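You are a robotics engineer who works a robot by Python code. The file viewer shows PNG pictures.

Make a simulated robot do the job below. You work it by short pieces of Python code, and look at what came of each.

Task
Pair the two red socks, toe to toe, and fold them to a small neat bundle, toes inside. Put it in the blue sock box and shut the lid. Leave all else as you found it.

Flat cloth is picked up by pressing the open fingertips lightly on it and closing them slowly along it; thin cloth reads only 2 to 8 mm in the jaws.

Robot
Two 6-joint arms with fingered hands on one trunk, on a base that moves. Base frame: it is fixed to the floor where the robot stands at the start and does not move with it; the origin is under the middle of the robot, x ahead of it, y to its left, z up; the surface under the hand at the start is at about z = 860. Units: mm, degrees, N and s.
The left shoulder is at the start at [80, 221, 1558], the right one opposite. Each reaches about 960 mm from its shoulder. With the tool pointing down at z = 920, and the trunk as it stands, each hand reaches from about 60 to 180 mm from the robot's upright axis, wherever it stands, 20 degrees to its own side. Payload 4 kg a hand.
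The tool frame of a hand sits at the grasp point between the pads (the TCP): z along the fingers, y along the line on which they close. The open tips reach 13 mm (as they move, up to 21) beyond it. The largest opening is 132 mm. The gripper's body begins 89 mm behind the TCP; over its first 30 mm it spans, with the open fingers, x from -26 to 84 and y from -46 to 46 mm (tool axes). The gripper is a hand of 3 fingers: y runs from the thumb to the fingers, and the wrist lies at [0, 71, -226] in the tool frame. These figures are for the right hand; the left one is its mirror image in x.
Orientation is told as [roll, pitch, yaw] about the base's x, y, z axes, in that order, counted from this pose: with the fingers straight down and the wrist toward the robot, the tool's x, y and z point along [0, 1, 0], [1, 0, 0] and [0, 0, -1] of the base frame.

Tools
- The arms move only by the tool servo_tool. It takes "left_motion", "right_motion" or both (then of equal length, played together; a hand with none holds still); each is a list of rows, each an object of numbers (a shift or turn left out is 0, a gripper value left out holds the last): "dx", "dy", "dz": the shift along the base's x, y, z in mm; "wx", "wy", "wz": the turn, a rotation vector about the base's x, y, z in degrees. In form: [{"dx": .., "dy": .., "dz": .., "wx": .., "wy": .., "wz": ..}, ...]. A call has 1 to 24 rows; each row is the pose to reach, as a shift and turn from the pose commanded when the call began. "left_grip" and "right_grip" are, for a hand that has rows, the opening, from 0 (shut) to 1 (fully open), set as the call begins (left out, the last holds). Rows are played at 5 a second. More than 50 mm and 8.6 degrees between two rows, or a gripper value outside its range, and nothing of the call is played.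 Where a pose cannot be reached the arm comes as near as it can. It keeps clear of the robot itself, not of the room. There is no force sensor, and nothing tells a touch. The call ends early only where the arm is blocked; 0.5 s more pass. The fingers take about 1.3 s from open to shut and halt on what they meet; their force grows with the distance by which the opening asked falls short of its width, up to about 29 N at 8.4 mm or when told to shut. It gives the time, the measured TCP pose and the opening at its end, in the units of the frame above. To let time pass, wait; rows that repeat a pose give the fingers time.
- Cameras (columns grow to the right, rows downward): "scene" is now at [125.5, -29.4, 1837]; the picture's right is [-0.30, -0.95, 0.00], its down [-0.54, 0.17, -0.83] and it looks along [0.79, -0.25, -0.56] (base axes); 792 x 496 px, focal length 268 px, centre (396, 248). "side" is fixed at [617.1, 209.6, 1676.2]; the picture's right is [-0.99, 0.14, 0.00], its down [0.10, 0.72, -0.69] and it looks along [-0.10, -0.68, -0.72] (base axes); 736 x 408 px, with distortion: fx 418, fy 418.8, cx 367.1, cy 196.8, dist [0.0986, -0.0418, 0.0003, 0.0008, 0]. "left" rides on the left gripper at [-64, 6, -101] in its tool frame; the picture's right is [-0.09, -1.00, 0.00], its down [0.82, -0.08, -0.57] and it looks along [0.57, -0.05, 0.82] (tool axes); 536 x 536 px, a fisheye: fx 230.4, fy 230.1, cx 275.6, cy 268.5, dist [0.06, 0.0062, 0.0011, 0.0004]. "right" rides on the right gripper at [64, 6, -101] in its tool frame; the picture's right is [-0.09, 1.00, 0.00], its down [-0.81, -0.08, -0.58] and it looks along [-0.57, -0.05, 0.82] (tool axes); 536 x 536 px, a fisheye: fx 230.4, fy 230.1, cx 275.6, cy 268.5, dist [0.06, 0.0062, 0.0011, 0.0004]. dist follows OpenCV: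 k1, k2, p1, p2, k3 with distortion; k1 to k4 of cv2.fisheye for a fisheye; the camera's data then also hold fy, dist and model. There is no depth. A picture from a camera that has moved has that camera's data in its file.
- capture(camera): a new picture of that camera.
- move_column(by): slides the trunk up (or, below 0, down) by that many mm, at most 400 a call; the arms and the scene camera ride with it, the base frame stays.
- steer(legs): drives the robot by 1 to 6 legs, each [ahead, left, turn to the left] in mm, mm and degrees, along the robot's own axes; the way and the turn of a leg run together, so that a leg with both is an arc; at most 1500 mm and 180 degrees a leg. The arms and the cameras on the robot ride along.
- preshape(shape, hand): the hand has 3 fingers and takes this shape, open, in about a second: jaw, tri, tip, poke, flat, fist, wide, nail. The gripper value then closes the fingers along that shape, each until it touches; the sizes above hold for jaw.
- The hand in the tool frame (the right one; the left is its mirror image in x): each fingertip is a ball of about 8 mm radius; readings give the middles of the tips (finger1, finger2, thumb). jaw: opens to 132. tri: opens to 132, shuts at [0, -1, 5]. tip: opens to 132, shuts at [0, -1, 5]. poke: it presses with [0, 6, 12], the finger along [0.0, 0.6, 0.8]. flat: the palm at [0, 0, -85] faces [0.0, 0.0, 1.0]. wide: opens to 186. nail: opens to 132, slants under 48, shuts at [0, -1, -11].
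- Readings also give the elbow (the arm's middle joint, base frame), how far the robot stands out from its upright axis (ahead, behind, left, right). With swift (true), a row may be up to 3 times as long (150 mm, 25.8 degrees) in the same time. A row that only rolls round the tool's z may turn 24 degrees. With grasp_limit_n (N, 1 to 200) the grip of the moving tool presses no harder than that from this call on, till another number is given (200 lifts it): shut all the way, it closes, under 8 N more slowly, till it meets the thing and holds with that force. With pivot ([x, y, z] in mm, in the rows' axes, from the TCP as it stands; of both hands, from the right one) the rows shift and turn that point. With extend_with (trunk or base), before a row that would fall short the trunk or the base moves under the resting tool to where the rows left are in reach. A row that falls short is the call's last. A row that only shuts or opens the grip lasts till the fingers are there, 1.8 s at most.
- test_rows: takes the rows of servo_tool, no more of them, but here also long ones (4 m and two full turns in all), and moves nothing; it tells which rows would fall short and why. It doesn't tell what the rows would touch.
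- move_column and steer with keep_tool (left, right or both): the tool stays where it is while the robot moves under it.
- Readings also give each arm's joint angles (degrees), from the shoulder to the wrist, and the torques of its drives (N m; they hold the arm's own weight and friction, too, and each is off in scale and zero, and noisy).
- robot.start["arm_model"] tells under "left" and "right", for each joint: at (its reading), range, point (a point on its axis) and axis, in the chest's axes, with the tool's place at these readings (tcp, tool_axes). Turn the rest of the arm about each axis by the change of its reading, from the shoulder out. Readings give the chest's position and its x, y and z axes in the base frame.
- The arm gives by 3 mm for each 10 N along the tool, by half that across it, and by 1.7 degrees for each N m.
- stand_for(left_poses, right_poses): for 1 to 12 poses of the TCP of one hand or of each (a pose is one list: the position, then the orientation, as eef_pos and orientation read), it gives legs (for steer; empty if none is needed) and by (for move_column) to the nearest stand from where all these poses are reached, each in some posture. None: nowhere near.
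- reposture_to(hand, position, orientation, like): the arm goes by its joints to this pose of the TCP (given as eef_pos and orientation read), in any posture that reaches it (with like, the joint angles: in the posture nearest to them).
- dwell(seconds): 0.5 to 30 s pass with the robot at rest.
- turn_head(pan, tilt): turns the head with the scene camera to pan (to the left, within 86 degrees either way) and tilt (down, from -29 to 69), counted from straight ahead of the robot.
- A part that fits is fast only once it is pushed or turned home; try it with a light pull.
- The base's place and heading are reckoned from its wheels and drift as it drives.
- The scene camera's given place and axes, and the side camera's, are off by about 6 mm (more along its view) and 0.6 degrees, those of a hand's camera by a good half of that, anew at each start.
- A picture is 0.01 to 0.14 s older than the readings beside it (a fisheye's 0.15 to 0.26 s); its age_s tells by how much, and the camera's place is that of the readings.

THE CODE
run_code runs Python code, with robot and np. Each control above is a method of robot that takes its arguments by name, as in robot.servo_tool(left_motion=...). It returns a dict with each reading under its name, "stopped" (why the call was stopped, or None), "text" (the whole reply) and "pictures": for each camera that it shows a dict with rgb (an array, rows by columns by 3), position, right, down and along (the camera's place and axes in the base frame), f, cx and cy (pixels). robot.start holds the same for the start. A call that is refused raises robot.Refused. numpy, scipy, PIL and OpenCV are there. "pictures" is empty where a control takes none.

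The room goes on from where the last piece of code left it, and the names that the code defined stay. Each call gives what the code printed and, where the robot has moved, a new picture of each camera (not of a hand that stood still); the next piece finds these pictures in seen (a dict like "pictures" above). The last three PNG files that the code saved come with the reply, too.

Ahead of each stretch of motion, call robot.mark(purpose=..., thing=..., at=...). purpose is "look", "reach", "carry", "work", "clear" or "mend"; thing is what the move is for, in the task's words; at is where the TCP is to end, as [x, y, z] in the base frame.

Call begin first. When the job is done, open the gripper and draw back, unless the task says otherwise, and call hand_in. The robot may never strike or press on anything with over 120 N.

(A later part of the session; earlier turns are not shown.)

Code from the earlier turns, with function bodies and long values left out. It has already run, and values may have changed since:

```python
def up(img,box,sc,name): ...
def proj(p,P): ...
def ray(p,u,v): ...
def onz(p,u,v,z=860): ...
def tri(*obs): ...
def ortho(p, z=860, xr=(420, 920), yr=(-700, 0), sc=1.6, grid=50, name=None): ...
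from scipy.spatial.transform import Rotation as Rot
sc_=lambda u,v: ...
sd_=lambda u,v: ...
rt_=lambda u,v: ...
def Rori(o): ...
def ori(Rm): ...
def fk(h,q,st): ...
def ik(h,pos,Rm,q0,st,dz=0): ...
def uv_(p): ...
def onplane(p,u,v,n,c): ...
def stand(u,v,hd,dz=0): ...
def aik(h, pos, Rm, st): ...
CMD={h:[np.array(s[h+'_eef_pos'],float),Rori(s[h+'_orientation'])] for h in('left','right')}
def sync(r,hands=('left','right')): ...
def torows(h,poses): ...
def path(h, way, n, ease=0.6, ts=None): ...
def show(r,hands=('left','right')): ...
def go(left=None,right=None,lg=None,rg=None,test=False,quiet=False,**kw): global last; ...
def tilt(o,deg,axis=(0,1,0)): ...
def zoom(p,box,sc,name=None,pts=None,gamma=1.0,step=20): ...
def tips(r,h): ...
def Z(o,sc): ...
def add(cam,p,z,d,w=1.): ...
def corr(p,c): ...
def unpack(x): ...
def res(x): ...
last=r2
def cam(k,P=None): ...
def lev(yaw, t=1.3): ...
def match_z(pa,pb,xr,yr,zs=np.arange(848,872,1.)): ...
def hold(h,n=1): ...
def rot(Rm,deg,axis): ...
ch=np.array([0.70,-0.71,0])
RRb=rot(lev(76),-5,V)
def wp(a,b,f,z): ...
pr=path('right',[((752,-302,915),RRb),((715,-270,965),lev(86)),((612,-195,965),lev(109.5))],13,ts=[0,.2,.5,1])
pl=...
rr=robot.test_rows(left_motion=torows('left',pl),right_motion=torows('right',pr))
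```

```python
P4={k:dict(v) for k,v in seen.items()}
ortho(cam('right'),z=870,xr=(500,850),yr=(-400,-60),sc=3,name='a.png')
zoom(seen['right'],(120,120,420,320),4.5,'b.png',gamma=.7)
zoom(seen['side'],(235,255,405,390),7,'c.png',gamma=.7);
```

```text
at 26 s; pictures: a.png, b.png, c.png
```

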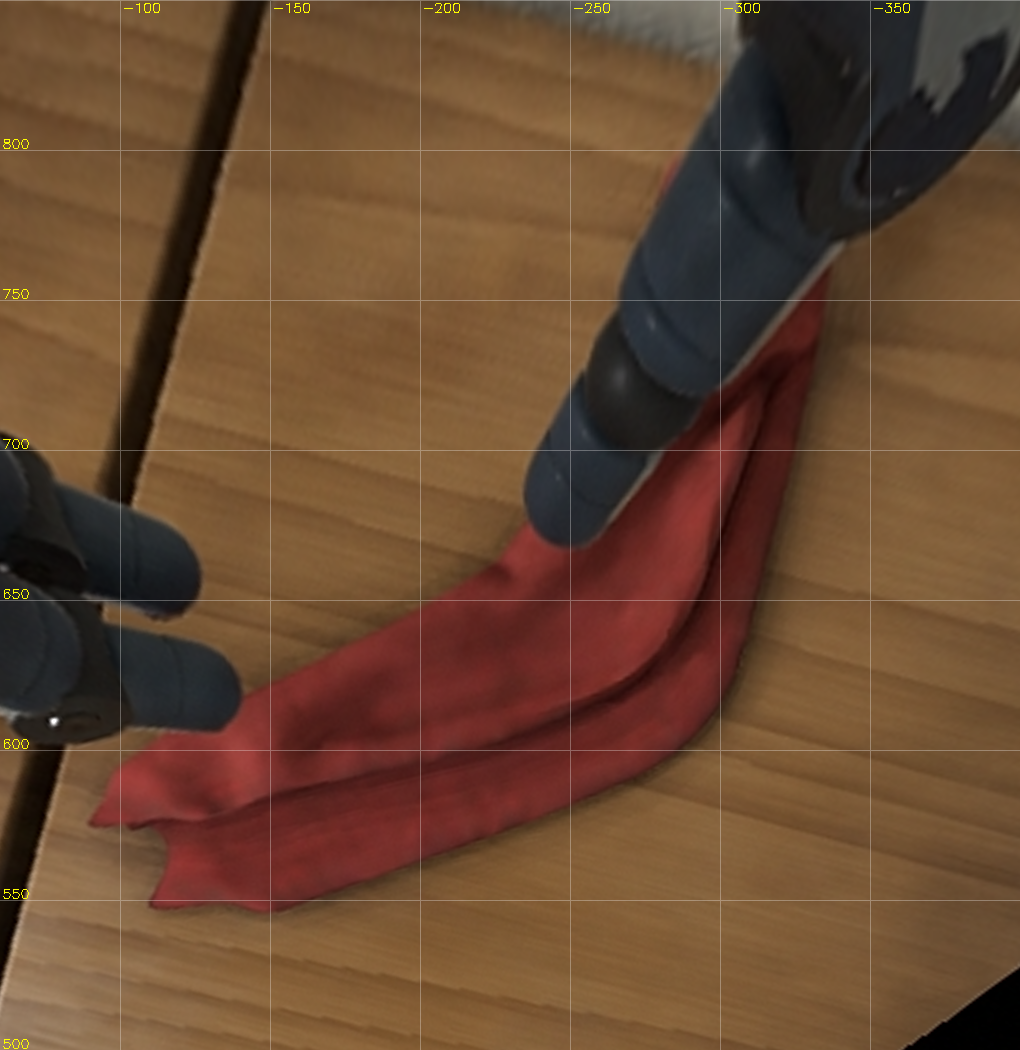

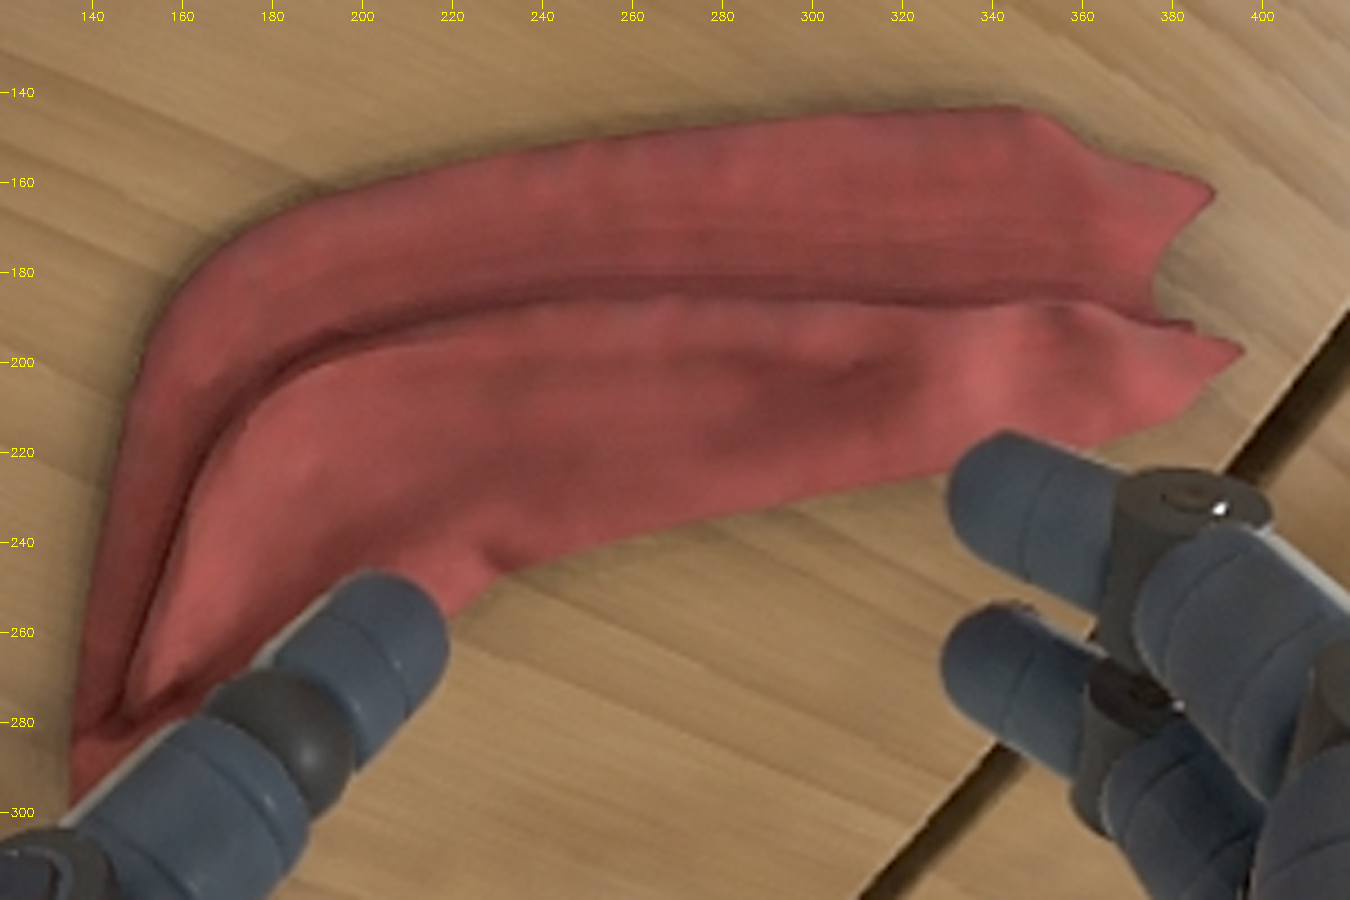

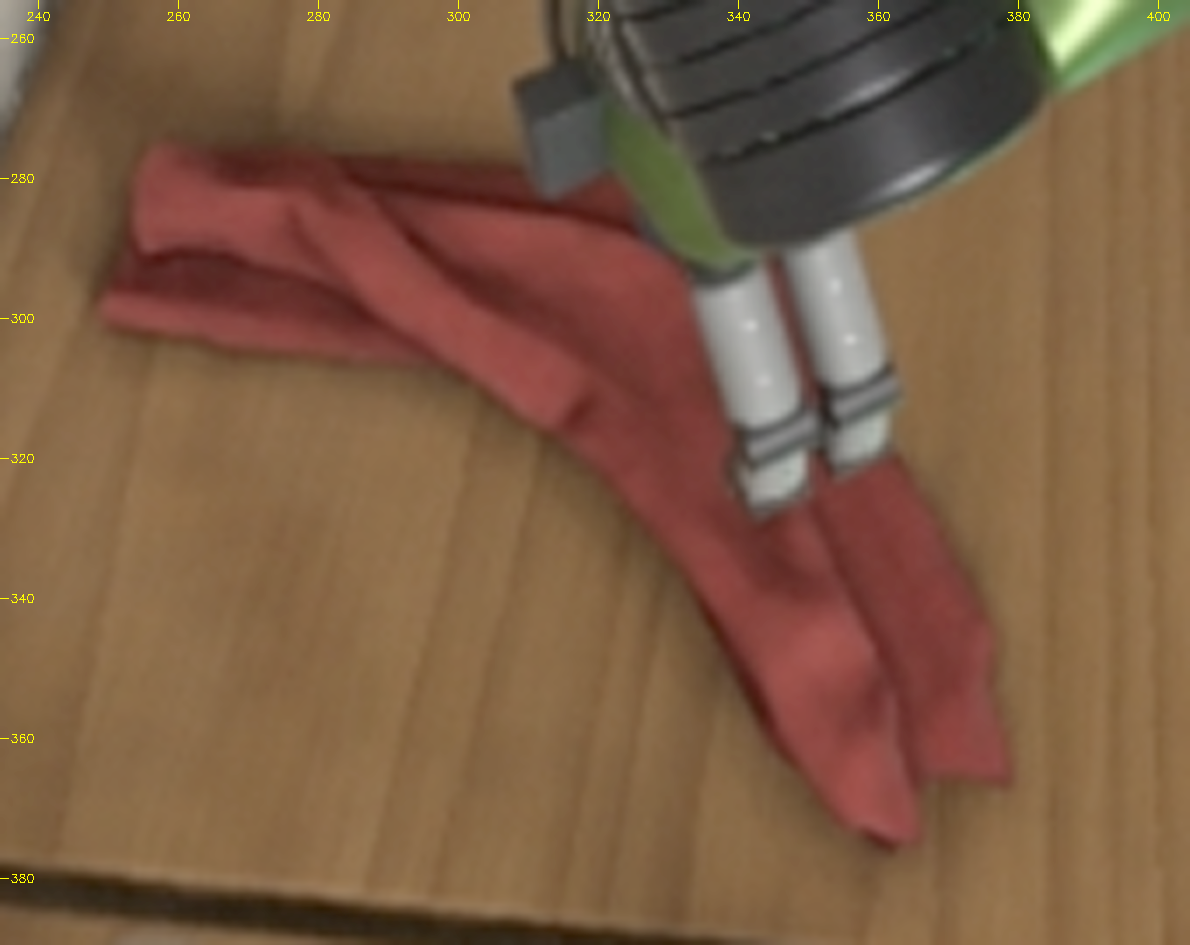

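```python
dF=np.array([0.334,-0.943,0]); nF=np.array([0.943,0.334,0])   # toe->heel, and across (toward the wall)
Rg=rot(lev(109.5,0.3),6,dF)
print('wrist dir',Rg@np.array([0,0,-1.]),'tips',np.array([[12,28,5.3],[-12,28,5.3],[0,-29,3.7]])@Rg.T)
pr=path('right',[((588,-146,900),Rg),((586.5,-143,876),Rg)],8,ts=[0,.68,1])
r=go(None,pr,rg=0.31)
```

```text
wrist dir [-0.1 -0.   1. ] tips [[-20.1  22.6  -6.4]
 [  2.4  30.6  -3.9]
 [ 10.1 -27.2  -3.8]]
t 27.5 stopped None
right [ 587.8 -144.   876.7] [ -6.1   0.  109.4] w 40.7 | cmd [ 586.5 -143.   876. ] [ -6.   -0.3 109.5]
   tips [[12.2, 27.7, 5.0], [-12.2, 28.3, 5.0], [0.7, -28.9, 3.7]] q [-36.6, 5.5, 0.0, 76.2, -39.6, -90.3, -67.2] tq [-0.05, 8.44, -1.44, 5.61, 0.01, 0.05, 0.17]
at 27 s; pictures: scene, right, side
```

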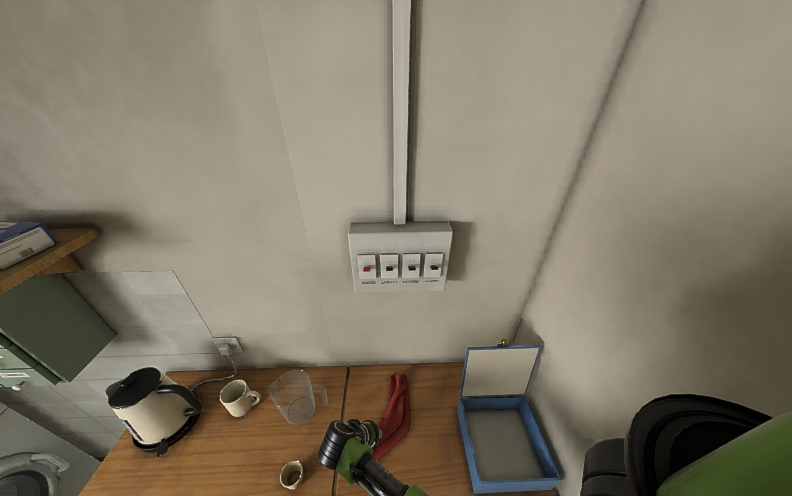

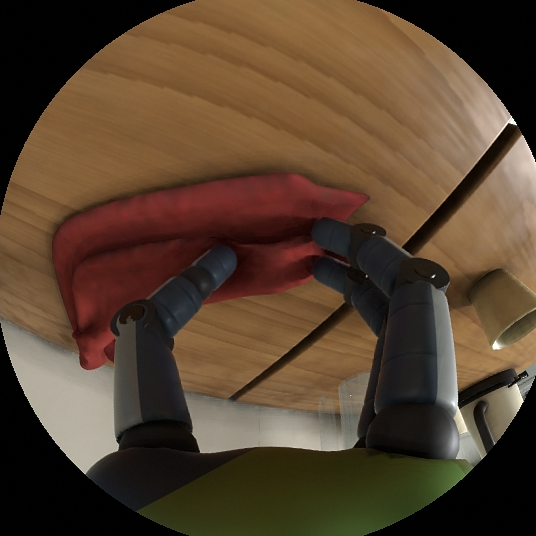

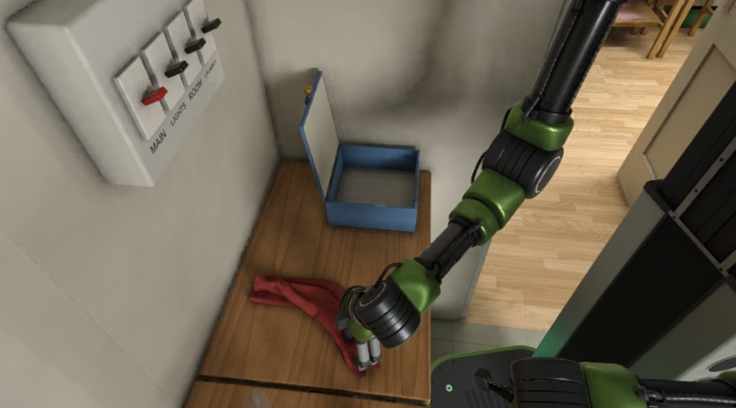

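```python
p0=CMD['right'][0].copy()
pr=[(p0+dF*min(19,2.4*(i+1))+[0,0,-1.5],Rg) for i in range(9)]
r=go(None,pr,rg=0,grasp_limit_n=7.9)
def snap(k):
    c=robot.capture(camera=k); return c['pictures'][k]
pp=snap('right'); zoom(pp,(130,130,430,350),4,'a.png',gamma=.7);
```

```text
t 29.8 stopped None
right [ 593.4 -159.8  878.5] [ -6.3  -0.2 109.5] w 0.0 | cmd [ 592.8 -160.9  874.5] [ -6.   -0.3 109.5]
   tips [[12.0, 5.5, 6.1], [-12.2, 10.9, 5.8], [0.4, -9.1, 4.6]] q [-34.1, 4.6, 0.0, 77.4, -39.8, -88.7, -69.2] tq [1.77, 5.02, -1.38, 3.68, -0.14, -0.24, 0.07]
at 30 s; pictures: scene, right, side, a.png
```

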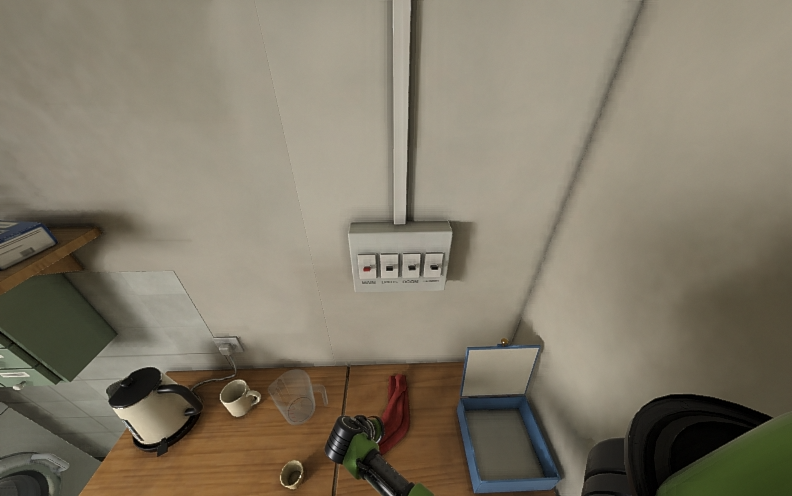

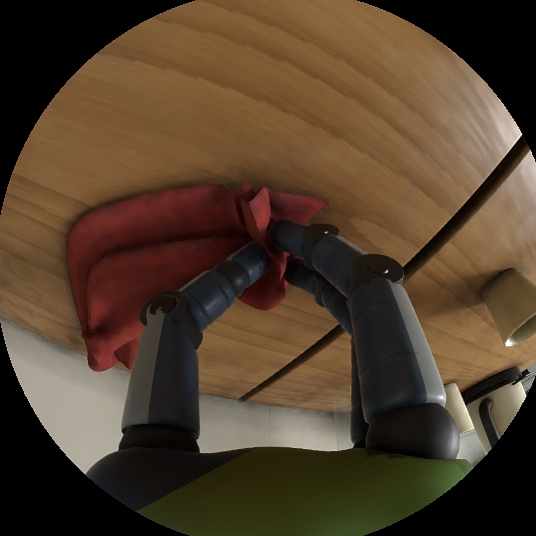

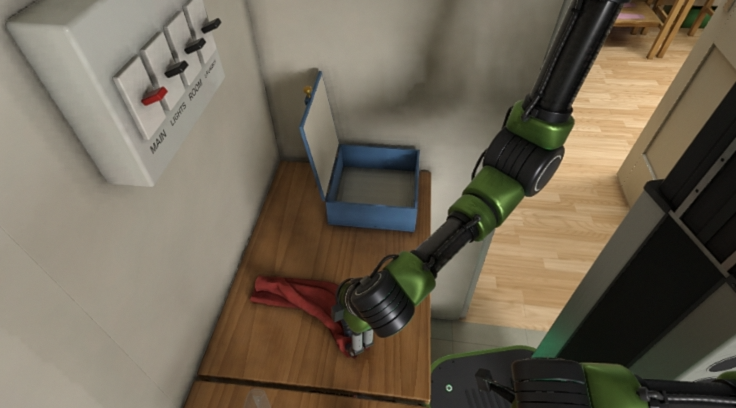

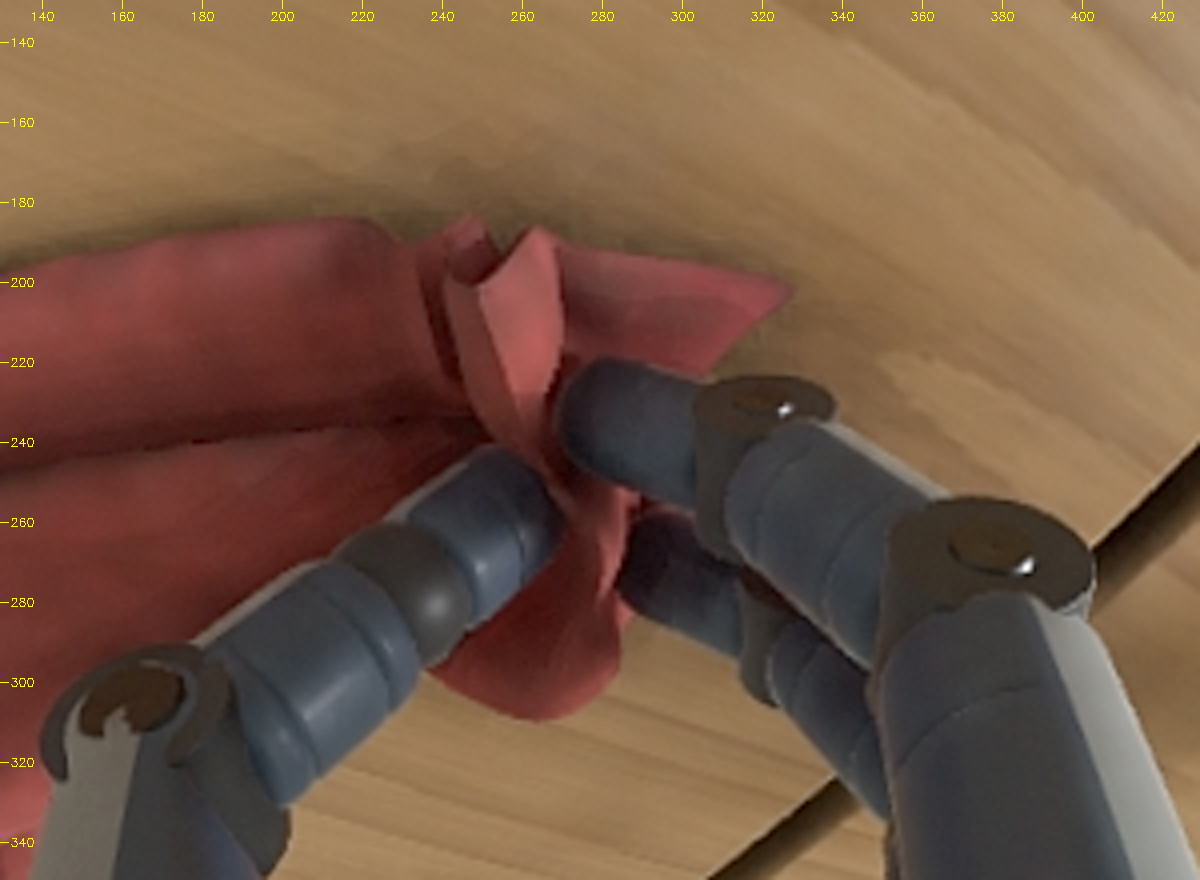

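```python
robot.mark(purpose='work',thing='toes of the paired socks, fold',at=[648,-262,895])
def leanR(yaw,lean,side=0):
    # lean>0: wrist toward the thumb's side ; side>0: wrist toward tool +x (camera side)
    return Rori((0,0,yaw))@Rot.from_euler('xy',[-lean,-side],degrees=True).as_matrix()
print(leanR(109.5,30)@np.array([0,0,-1.]),leanR(109.5,0,6)@np.array([0,0,-1.]))
pr=path('right',[((595,-166,900),leanR(111,0,4)),((602,-183,927),leanR(114,2,2)),((615,-208,940),leanR(119,8))],8)
r=go(None,pr,rg=0,grasp_limit_n=18)
pp=snap('right'); zoom(pp,(60,100,430,380),3.3,'a.png',gamma=.7);
pp=snap('side'); zoom(pp,(235,255,405,390),7,'b.png',gamma=.7);
```

```text
[ 0.2 -0.5  0.9] [-0.1 -0.   1. ]
t 32.1 stopped None
right [ 614.5 -208.4  940.5] [ -0.1  -7.9 118.9] w 0.0 | cmd [ 615. -208.  940.] [  0.  -8. 119.]
   tips [[12.0, 5.5, 6.1], [-11.5, 9.2, 5.4], [-0.1, -8.1, 2.7]] q [-22.0, 4.1, 0.0, 90.0, -31.9, -90.0, -97.5] tq [0.35, 9.93, -1.15, 7.81, -0.39, -0.11, 0.13]
at 33 s; pictures: scene, right, side, a.png, b.png
```

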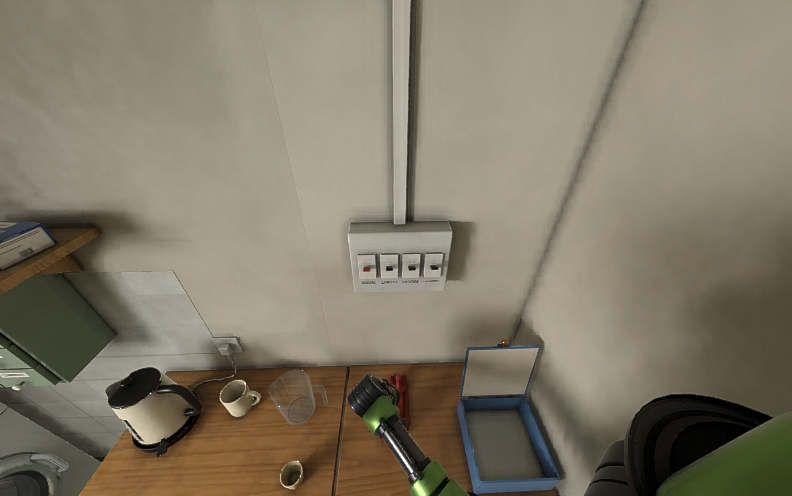

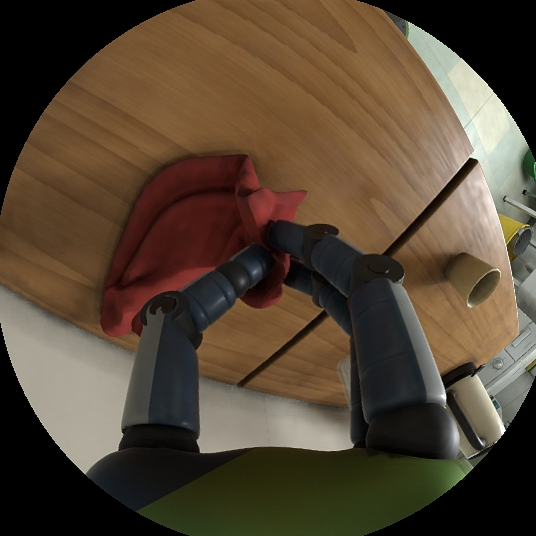

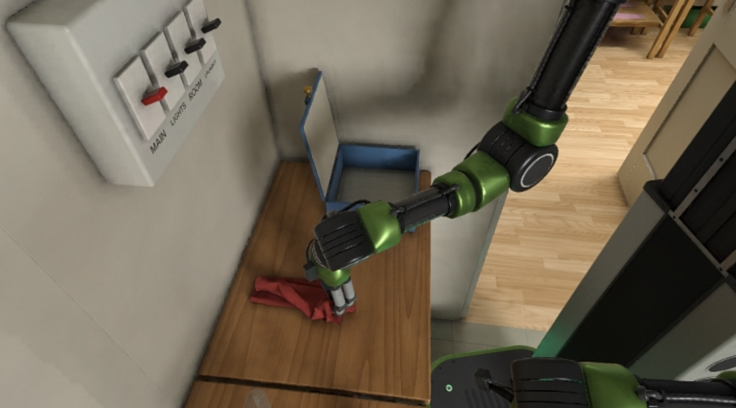

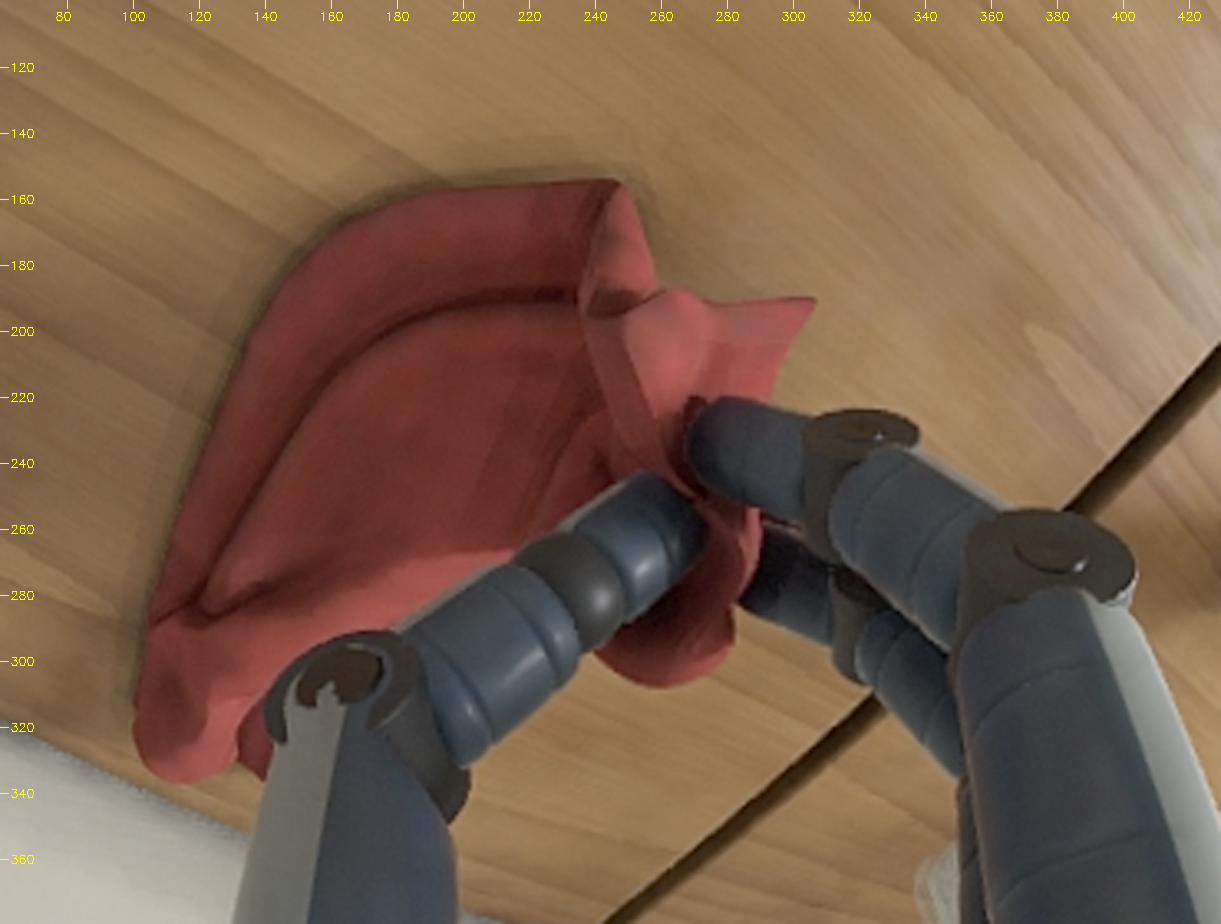

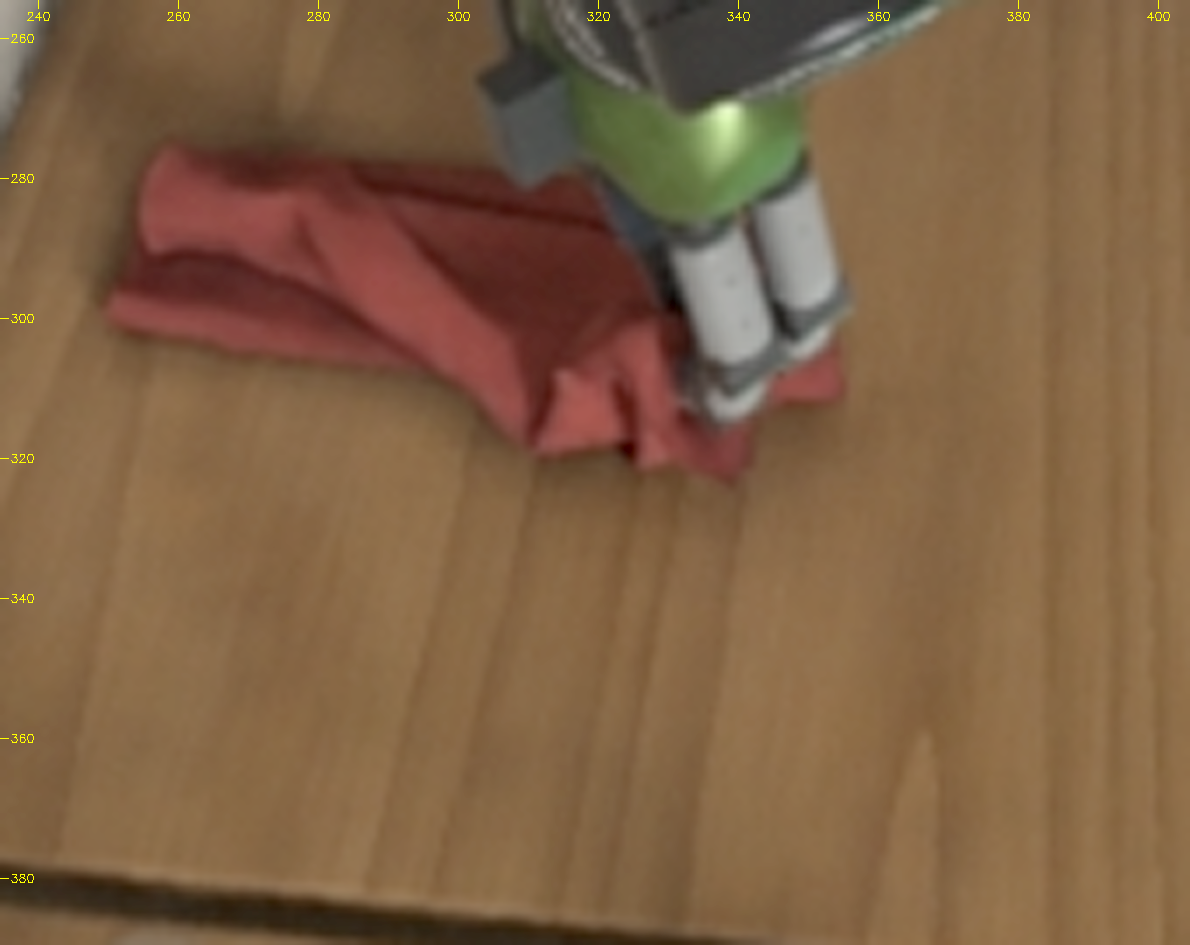

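```python
P5={k:dict(v) for k,v in seen.items()}
O0=np.array([566,-97,0.])
def sl(p): return np.array([(p-O0)@dF,(p-O0)@nF,p[2]])
c=onz(cam('right'),247,155,865);print(c,sl(c))
DR=np.array([-3.5,3.5,0])
def sidecam(P=None):
    q=cam('side',P); q['position']=q['position']+DR; return q
c=onz(sidecam(),311,319,868);print(c,sl(c))
ortho(cam('right'),z=866,xr=(520,850),yr=(-400,-100),sc=3,name='a.png')
ortho(sidecam(),z=866,xr=(520,850),yr=(-400,-100),sc=3,name='b.png');
```

```text
[ 578.5 -237.6  865. ] [136.7 -35.2 865. ]
[ 670.8 -214.5  868. ] [145.8  59.6 868. ]
at 33 s; pictures: a.png, b.png
```

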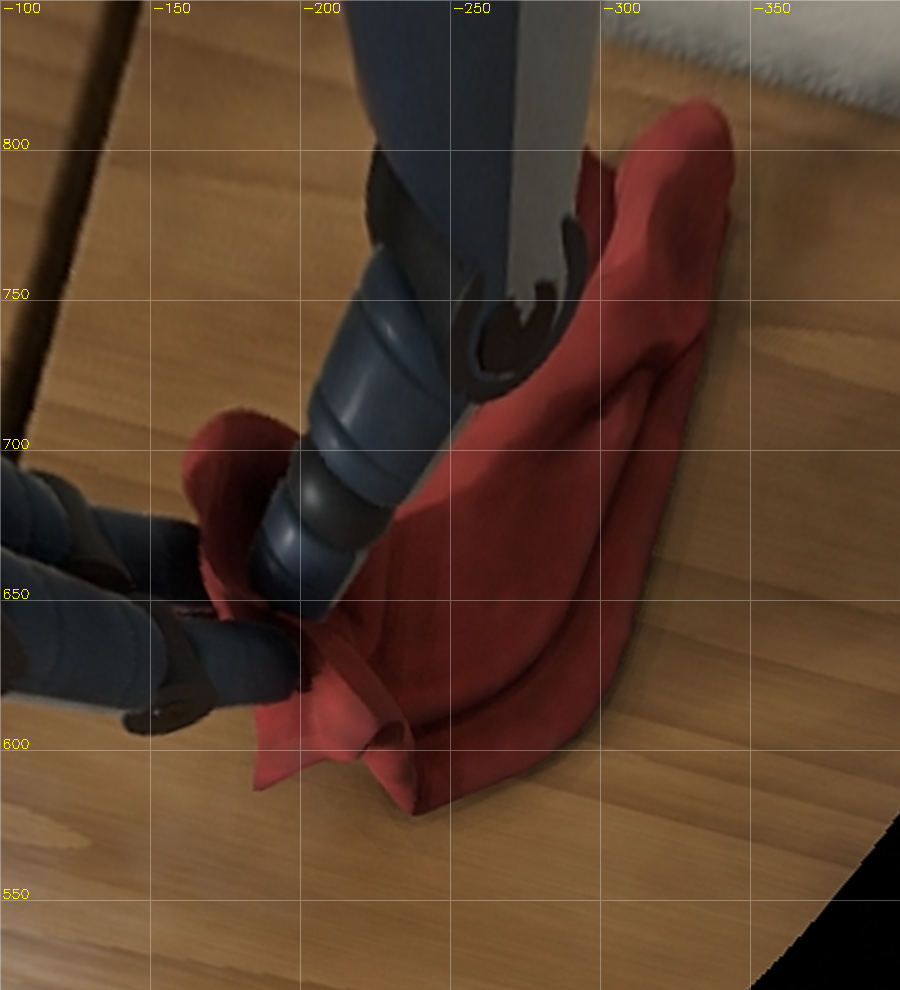

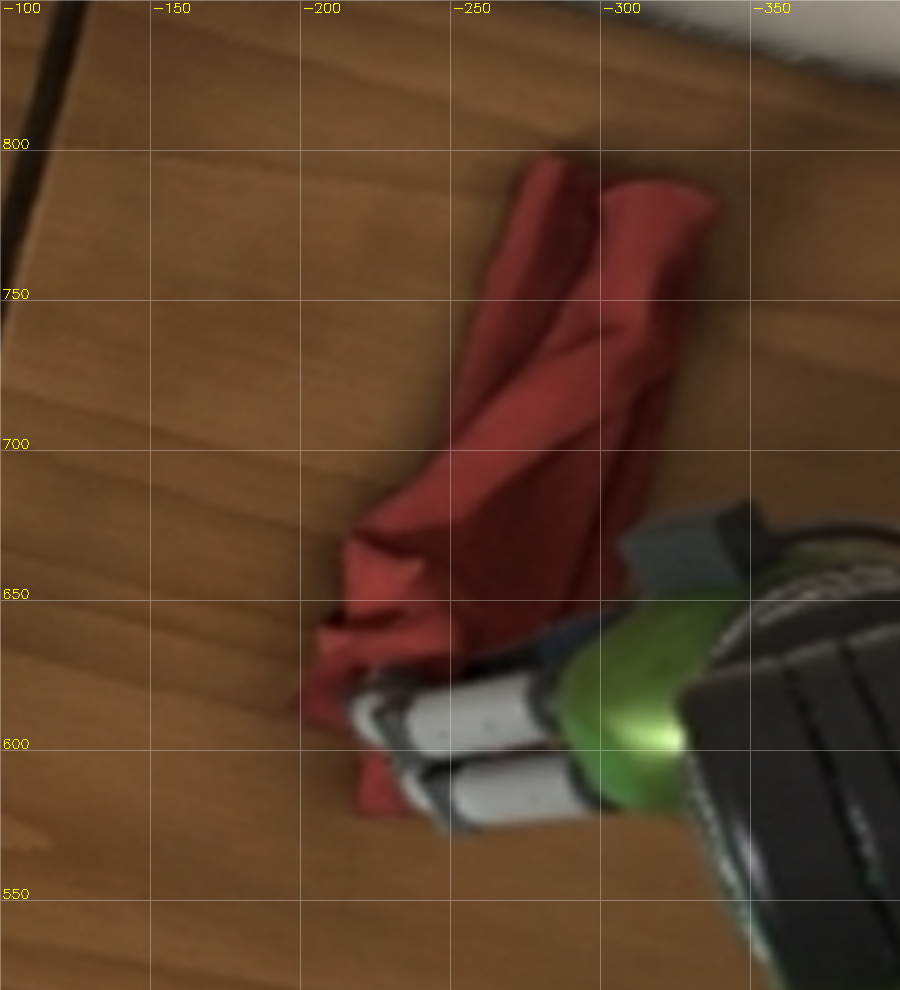

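```python
pr=path('right',[((630,-237,932),leanR(123,18)),((641,-255,913),leanR(126,27)),((646,-262,893),leanR(128,33))],8)
q,D,pts=aik('right',*pr[-1],last);print(q,D,uv_(pts[3]),uv_(pts[5]))
r=go(None,pr)
pp=snap('right'); zoom(pp,(60,100,430,380),3.3,'a.png',gamma=.7);
pp=snap('side'); zoom(pp,(235,255,405,390),7,'b.png',gamma=.7);
```

```text
[  -1.6   15.9    0.    65.6   -5.7  -77.6 -124.8] 644.0319902043989 [ 422.6 -225.8 1208.2] [ 741.5 -130.7 1120.7]
t 34.6 stopped None
right [ 646.2 -263.7  893.1] [  0.  -32.8 128. ] w 0.0 | cmd [ 646. -262.  893.] [  0. -33. 128.]
   tips [[12.0, 5.5, 6.1], [-11.5, 9.2, 5.4], [0.8, -7.6, 3.6]] q [-1.8, 15.0, 0.0, 67.1, -5.9, -77.9, -124.6] tq [1.4, 11.55, -1.67, 7.47, 0.06, -0.07, 0.04]
at 35 s; pictures: scene, right, side, a.png, b.png
```

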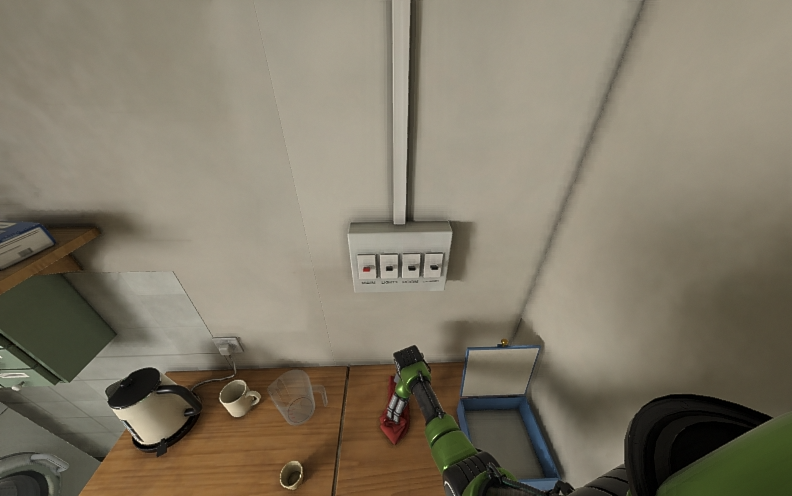

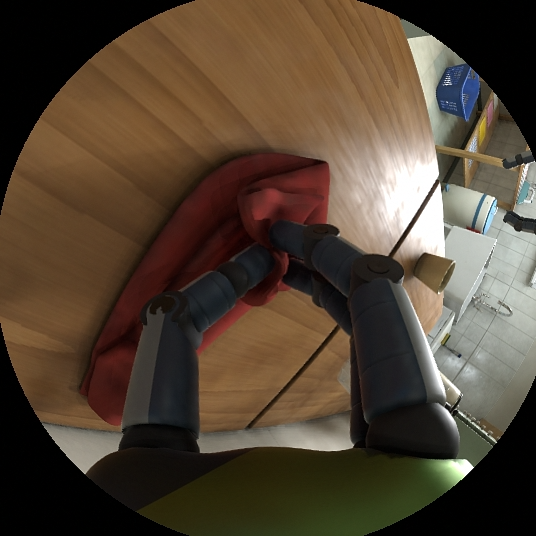

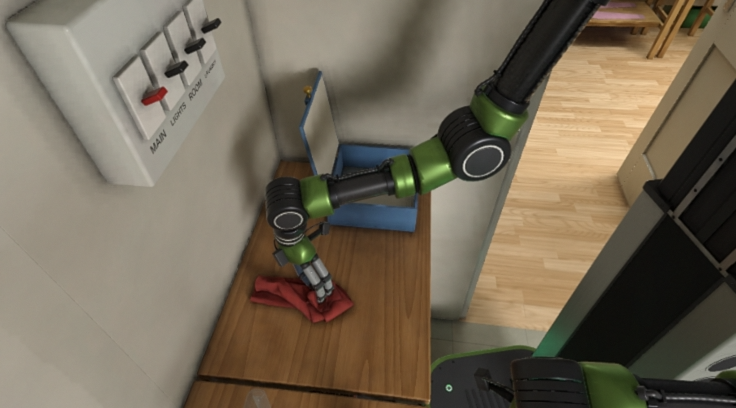

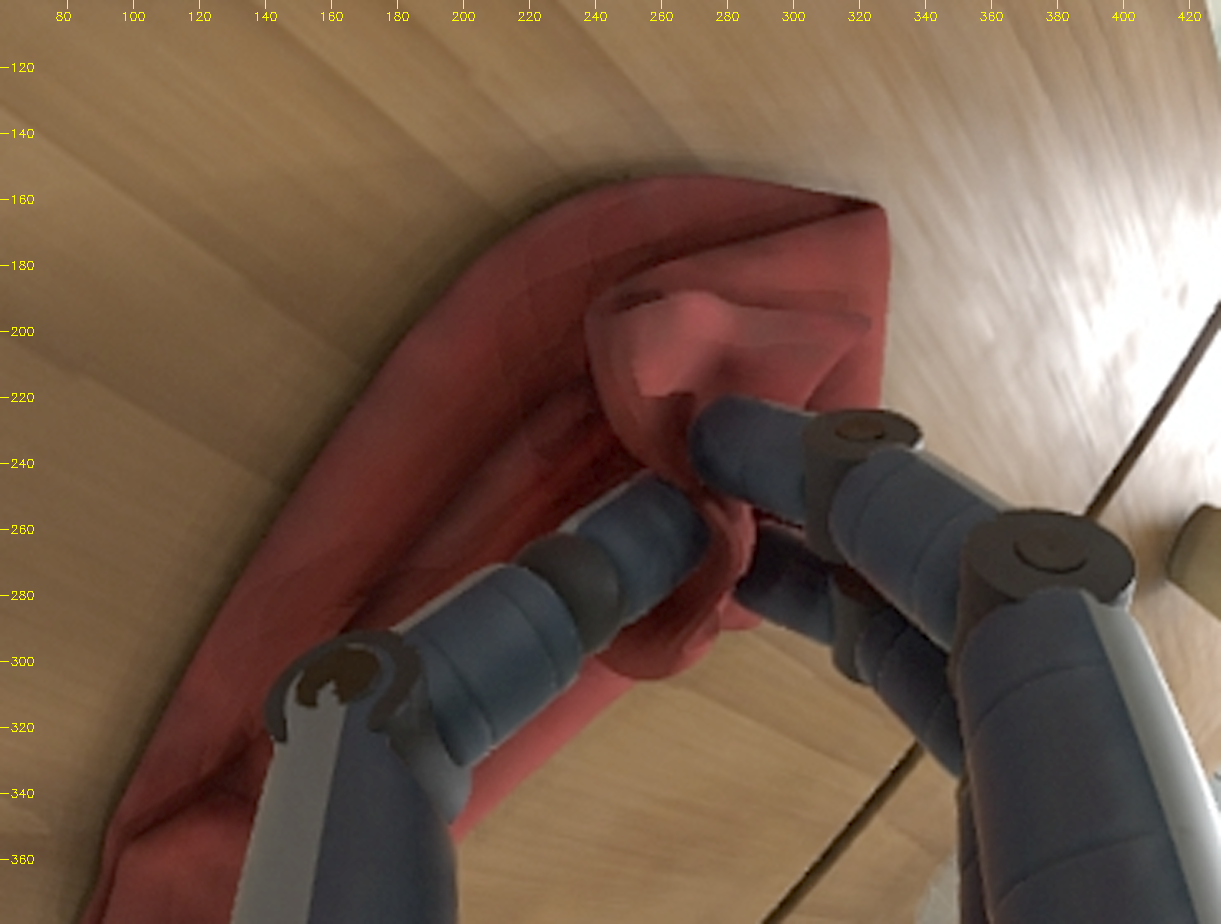

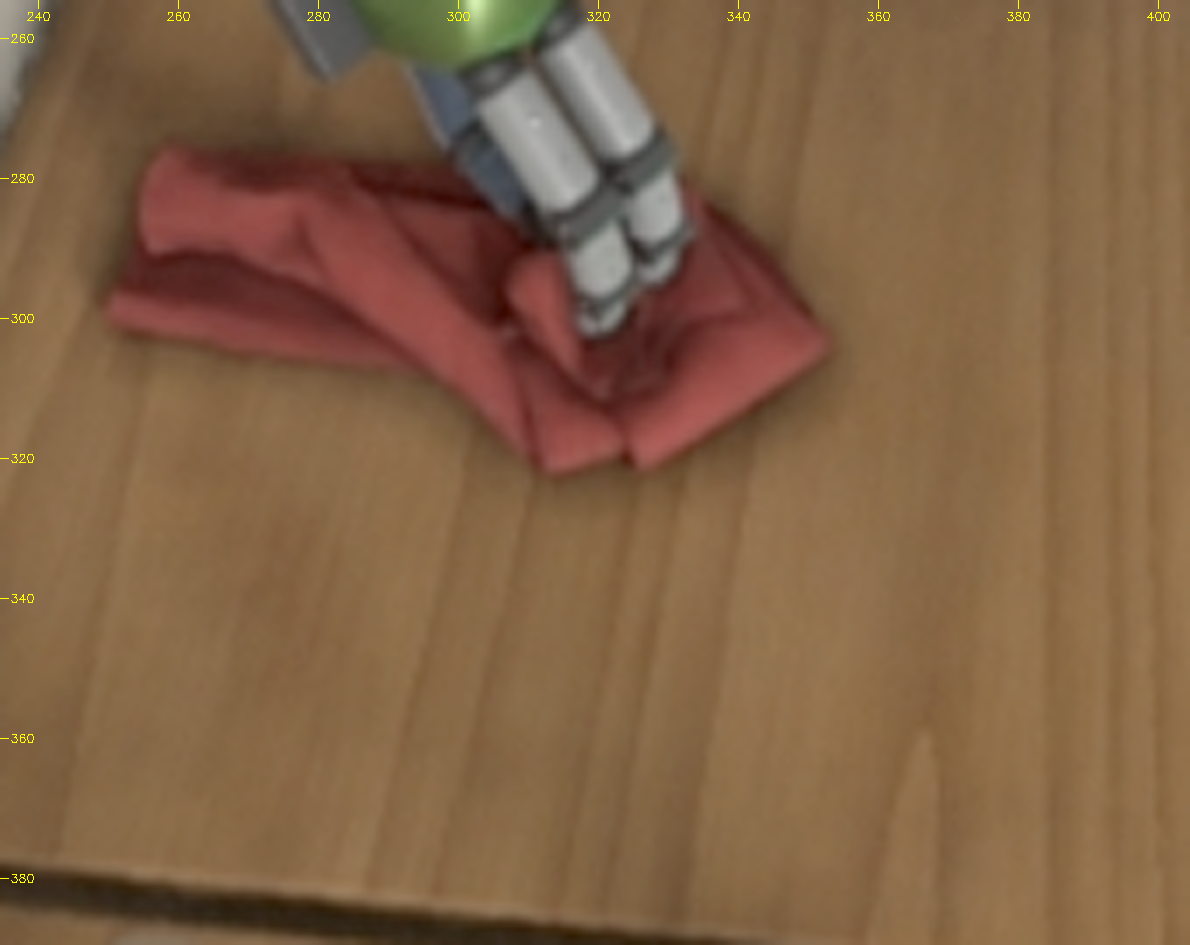

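```python
r=go(None,path('right',[((647,-271,890),leanR(127,35))],2))
robot.mark(purpose='clear',thing='toes of the paired socks',at=[690,-295,950])
pr=hold('right',1)+path('right',[((651,-276,905),leanR(127,33)),((668,-288,940),leanR(134,22)),((725,-295,960),leanR(152,8))],9,ts=[0,.2,.52,1])
for k in (5,9):
    q,D,pts=aik('right',*pr[k],last);print(q,D,uv_(pts[3]),uv_(pts[5]))
r=go(None,pr,rg=0.25,grasp_limit_n=200)
pp=snap('side'); zoom(pp,(235,255,405,390),7,'b.png',gamma=.7);
```

```text
t 35.5 stopped None
right [ 646.9 -271.2  890. ] [ -0.3 -34.9 127.2] w 0.0 | cmd [ 647. -271.  890.] [  0. -35. 127.]
   tips [[12.0, 5.5, 6.1], [-11.5, 9.2, 5.4], [0.8, -7.6, 3.6]] q [0.2, 16.1, 0.0, 64.6, -4.1, -77.3, -125.9] tq [1.47, 12.54, -1.19, 6.69, 0.11, -0.24, 0.07]
[  -3.3   13.5    0.    78.8  -14.4  -79.3 -131. ] 602.5318563870095 [ 407.8 -226.8 1202.7] [ 733.7 -118.8 1179.3]
[  -5.8   15.4    0.    78.5  -18.8  -67.9 -142.6] 603.5178856017353 [ 416.9 -217.5 1207. ] [ 738.2  -95.2 1193.2]
t 38.7 stopped None
right [ 726.5 -299.3  959.5] [ -0.1  -8.  151.9] w 32.5 | cmd [ 725. -295.  960.] [  0.  -8. 152.]
   tips [[12.6, 24.5, 4.8], [-12.1, 24.3, 5.5], [0.0, -25.6, 4.6]] q [-5.5, 15.1, 0.0, 79.2, -18.6, -68.0, -142.8] tq [0.4, 12.46, -1.35, 8.34, -0.24, 0.22, 0.11]
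at 39 s; pictures: scene, right, side, b.png
```

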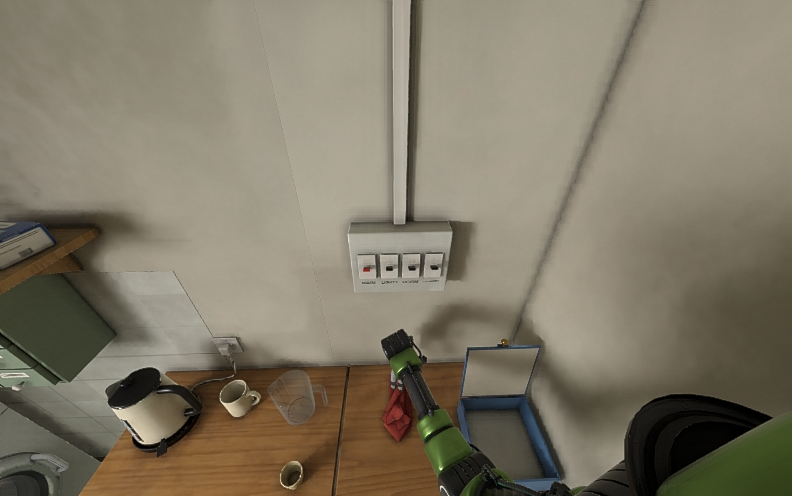

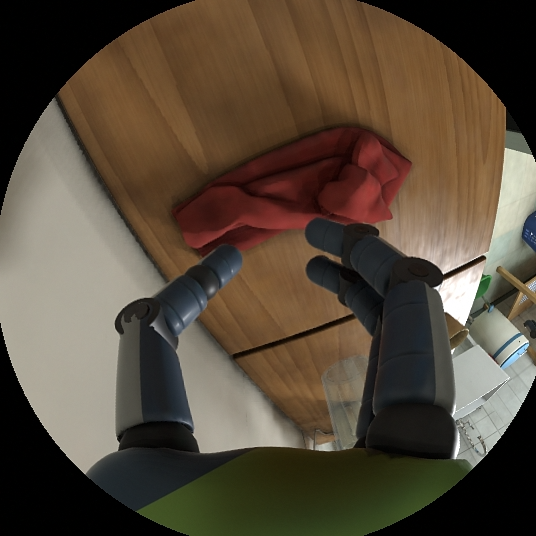

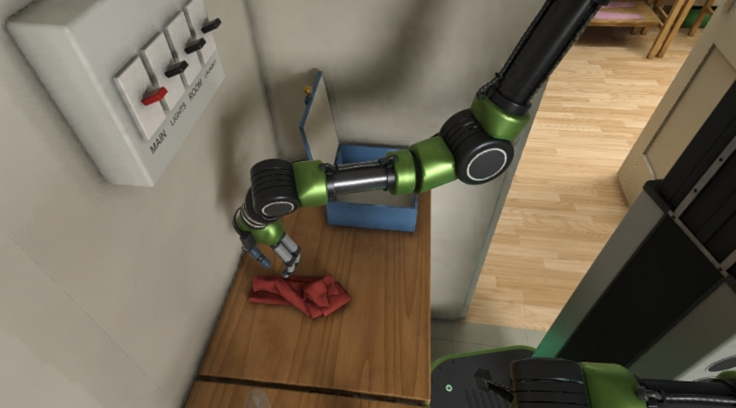

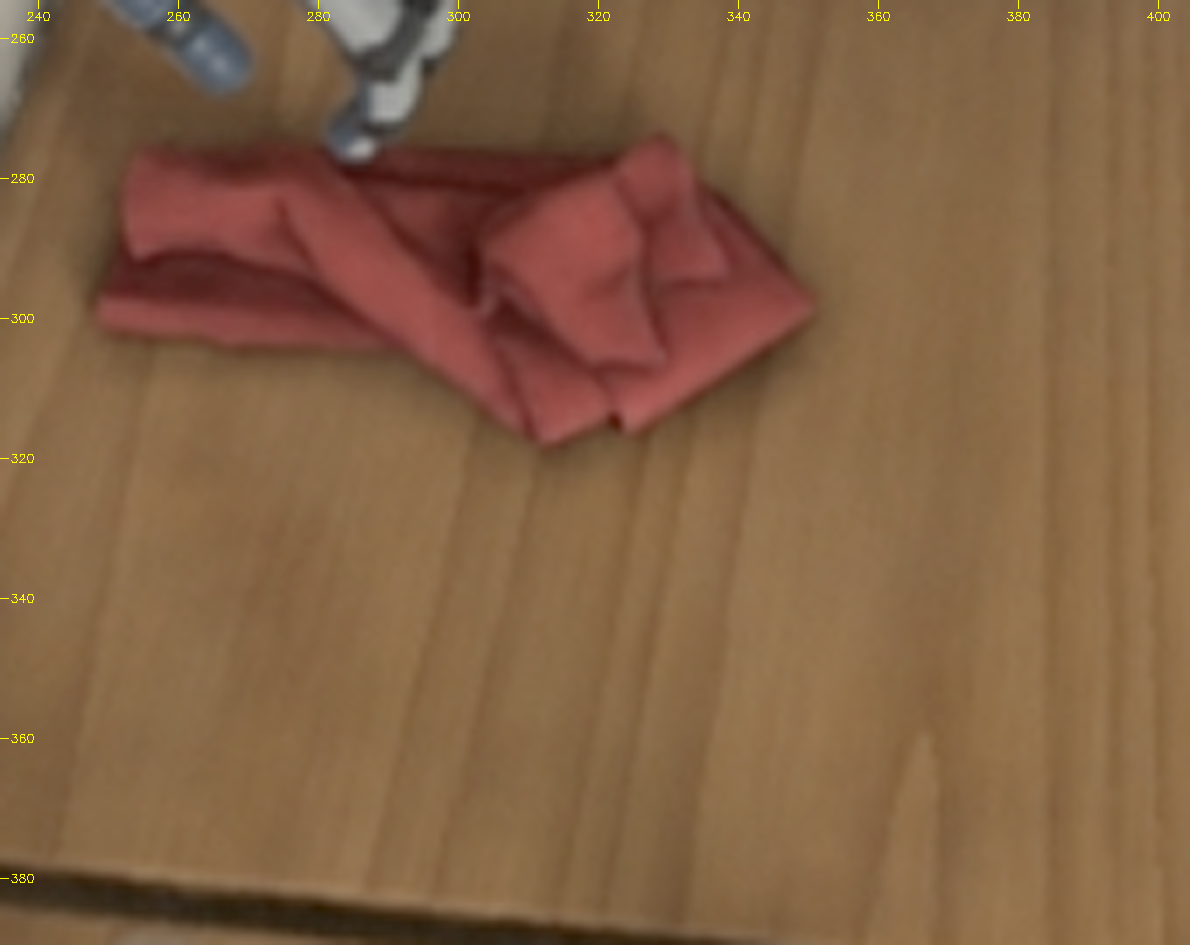

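```python
P6={k:dict(v) for k,v in seen.items()}
ortho(cam('right'),z=870,xr=(550,850),yr=(-380,-150),sc=3.6,name='a.png')
ortho(sidecam(),z=870,xr=(550,850),yr=(-380,-150),sc=3.6,name='b.png')
zoom(seen['right'],(160,110,430,280),5,'c.png',gamma=.7);
```

```text
at 39 s; pictures: a.png, b.png, c.png
```

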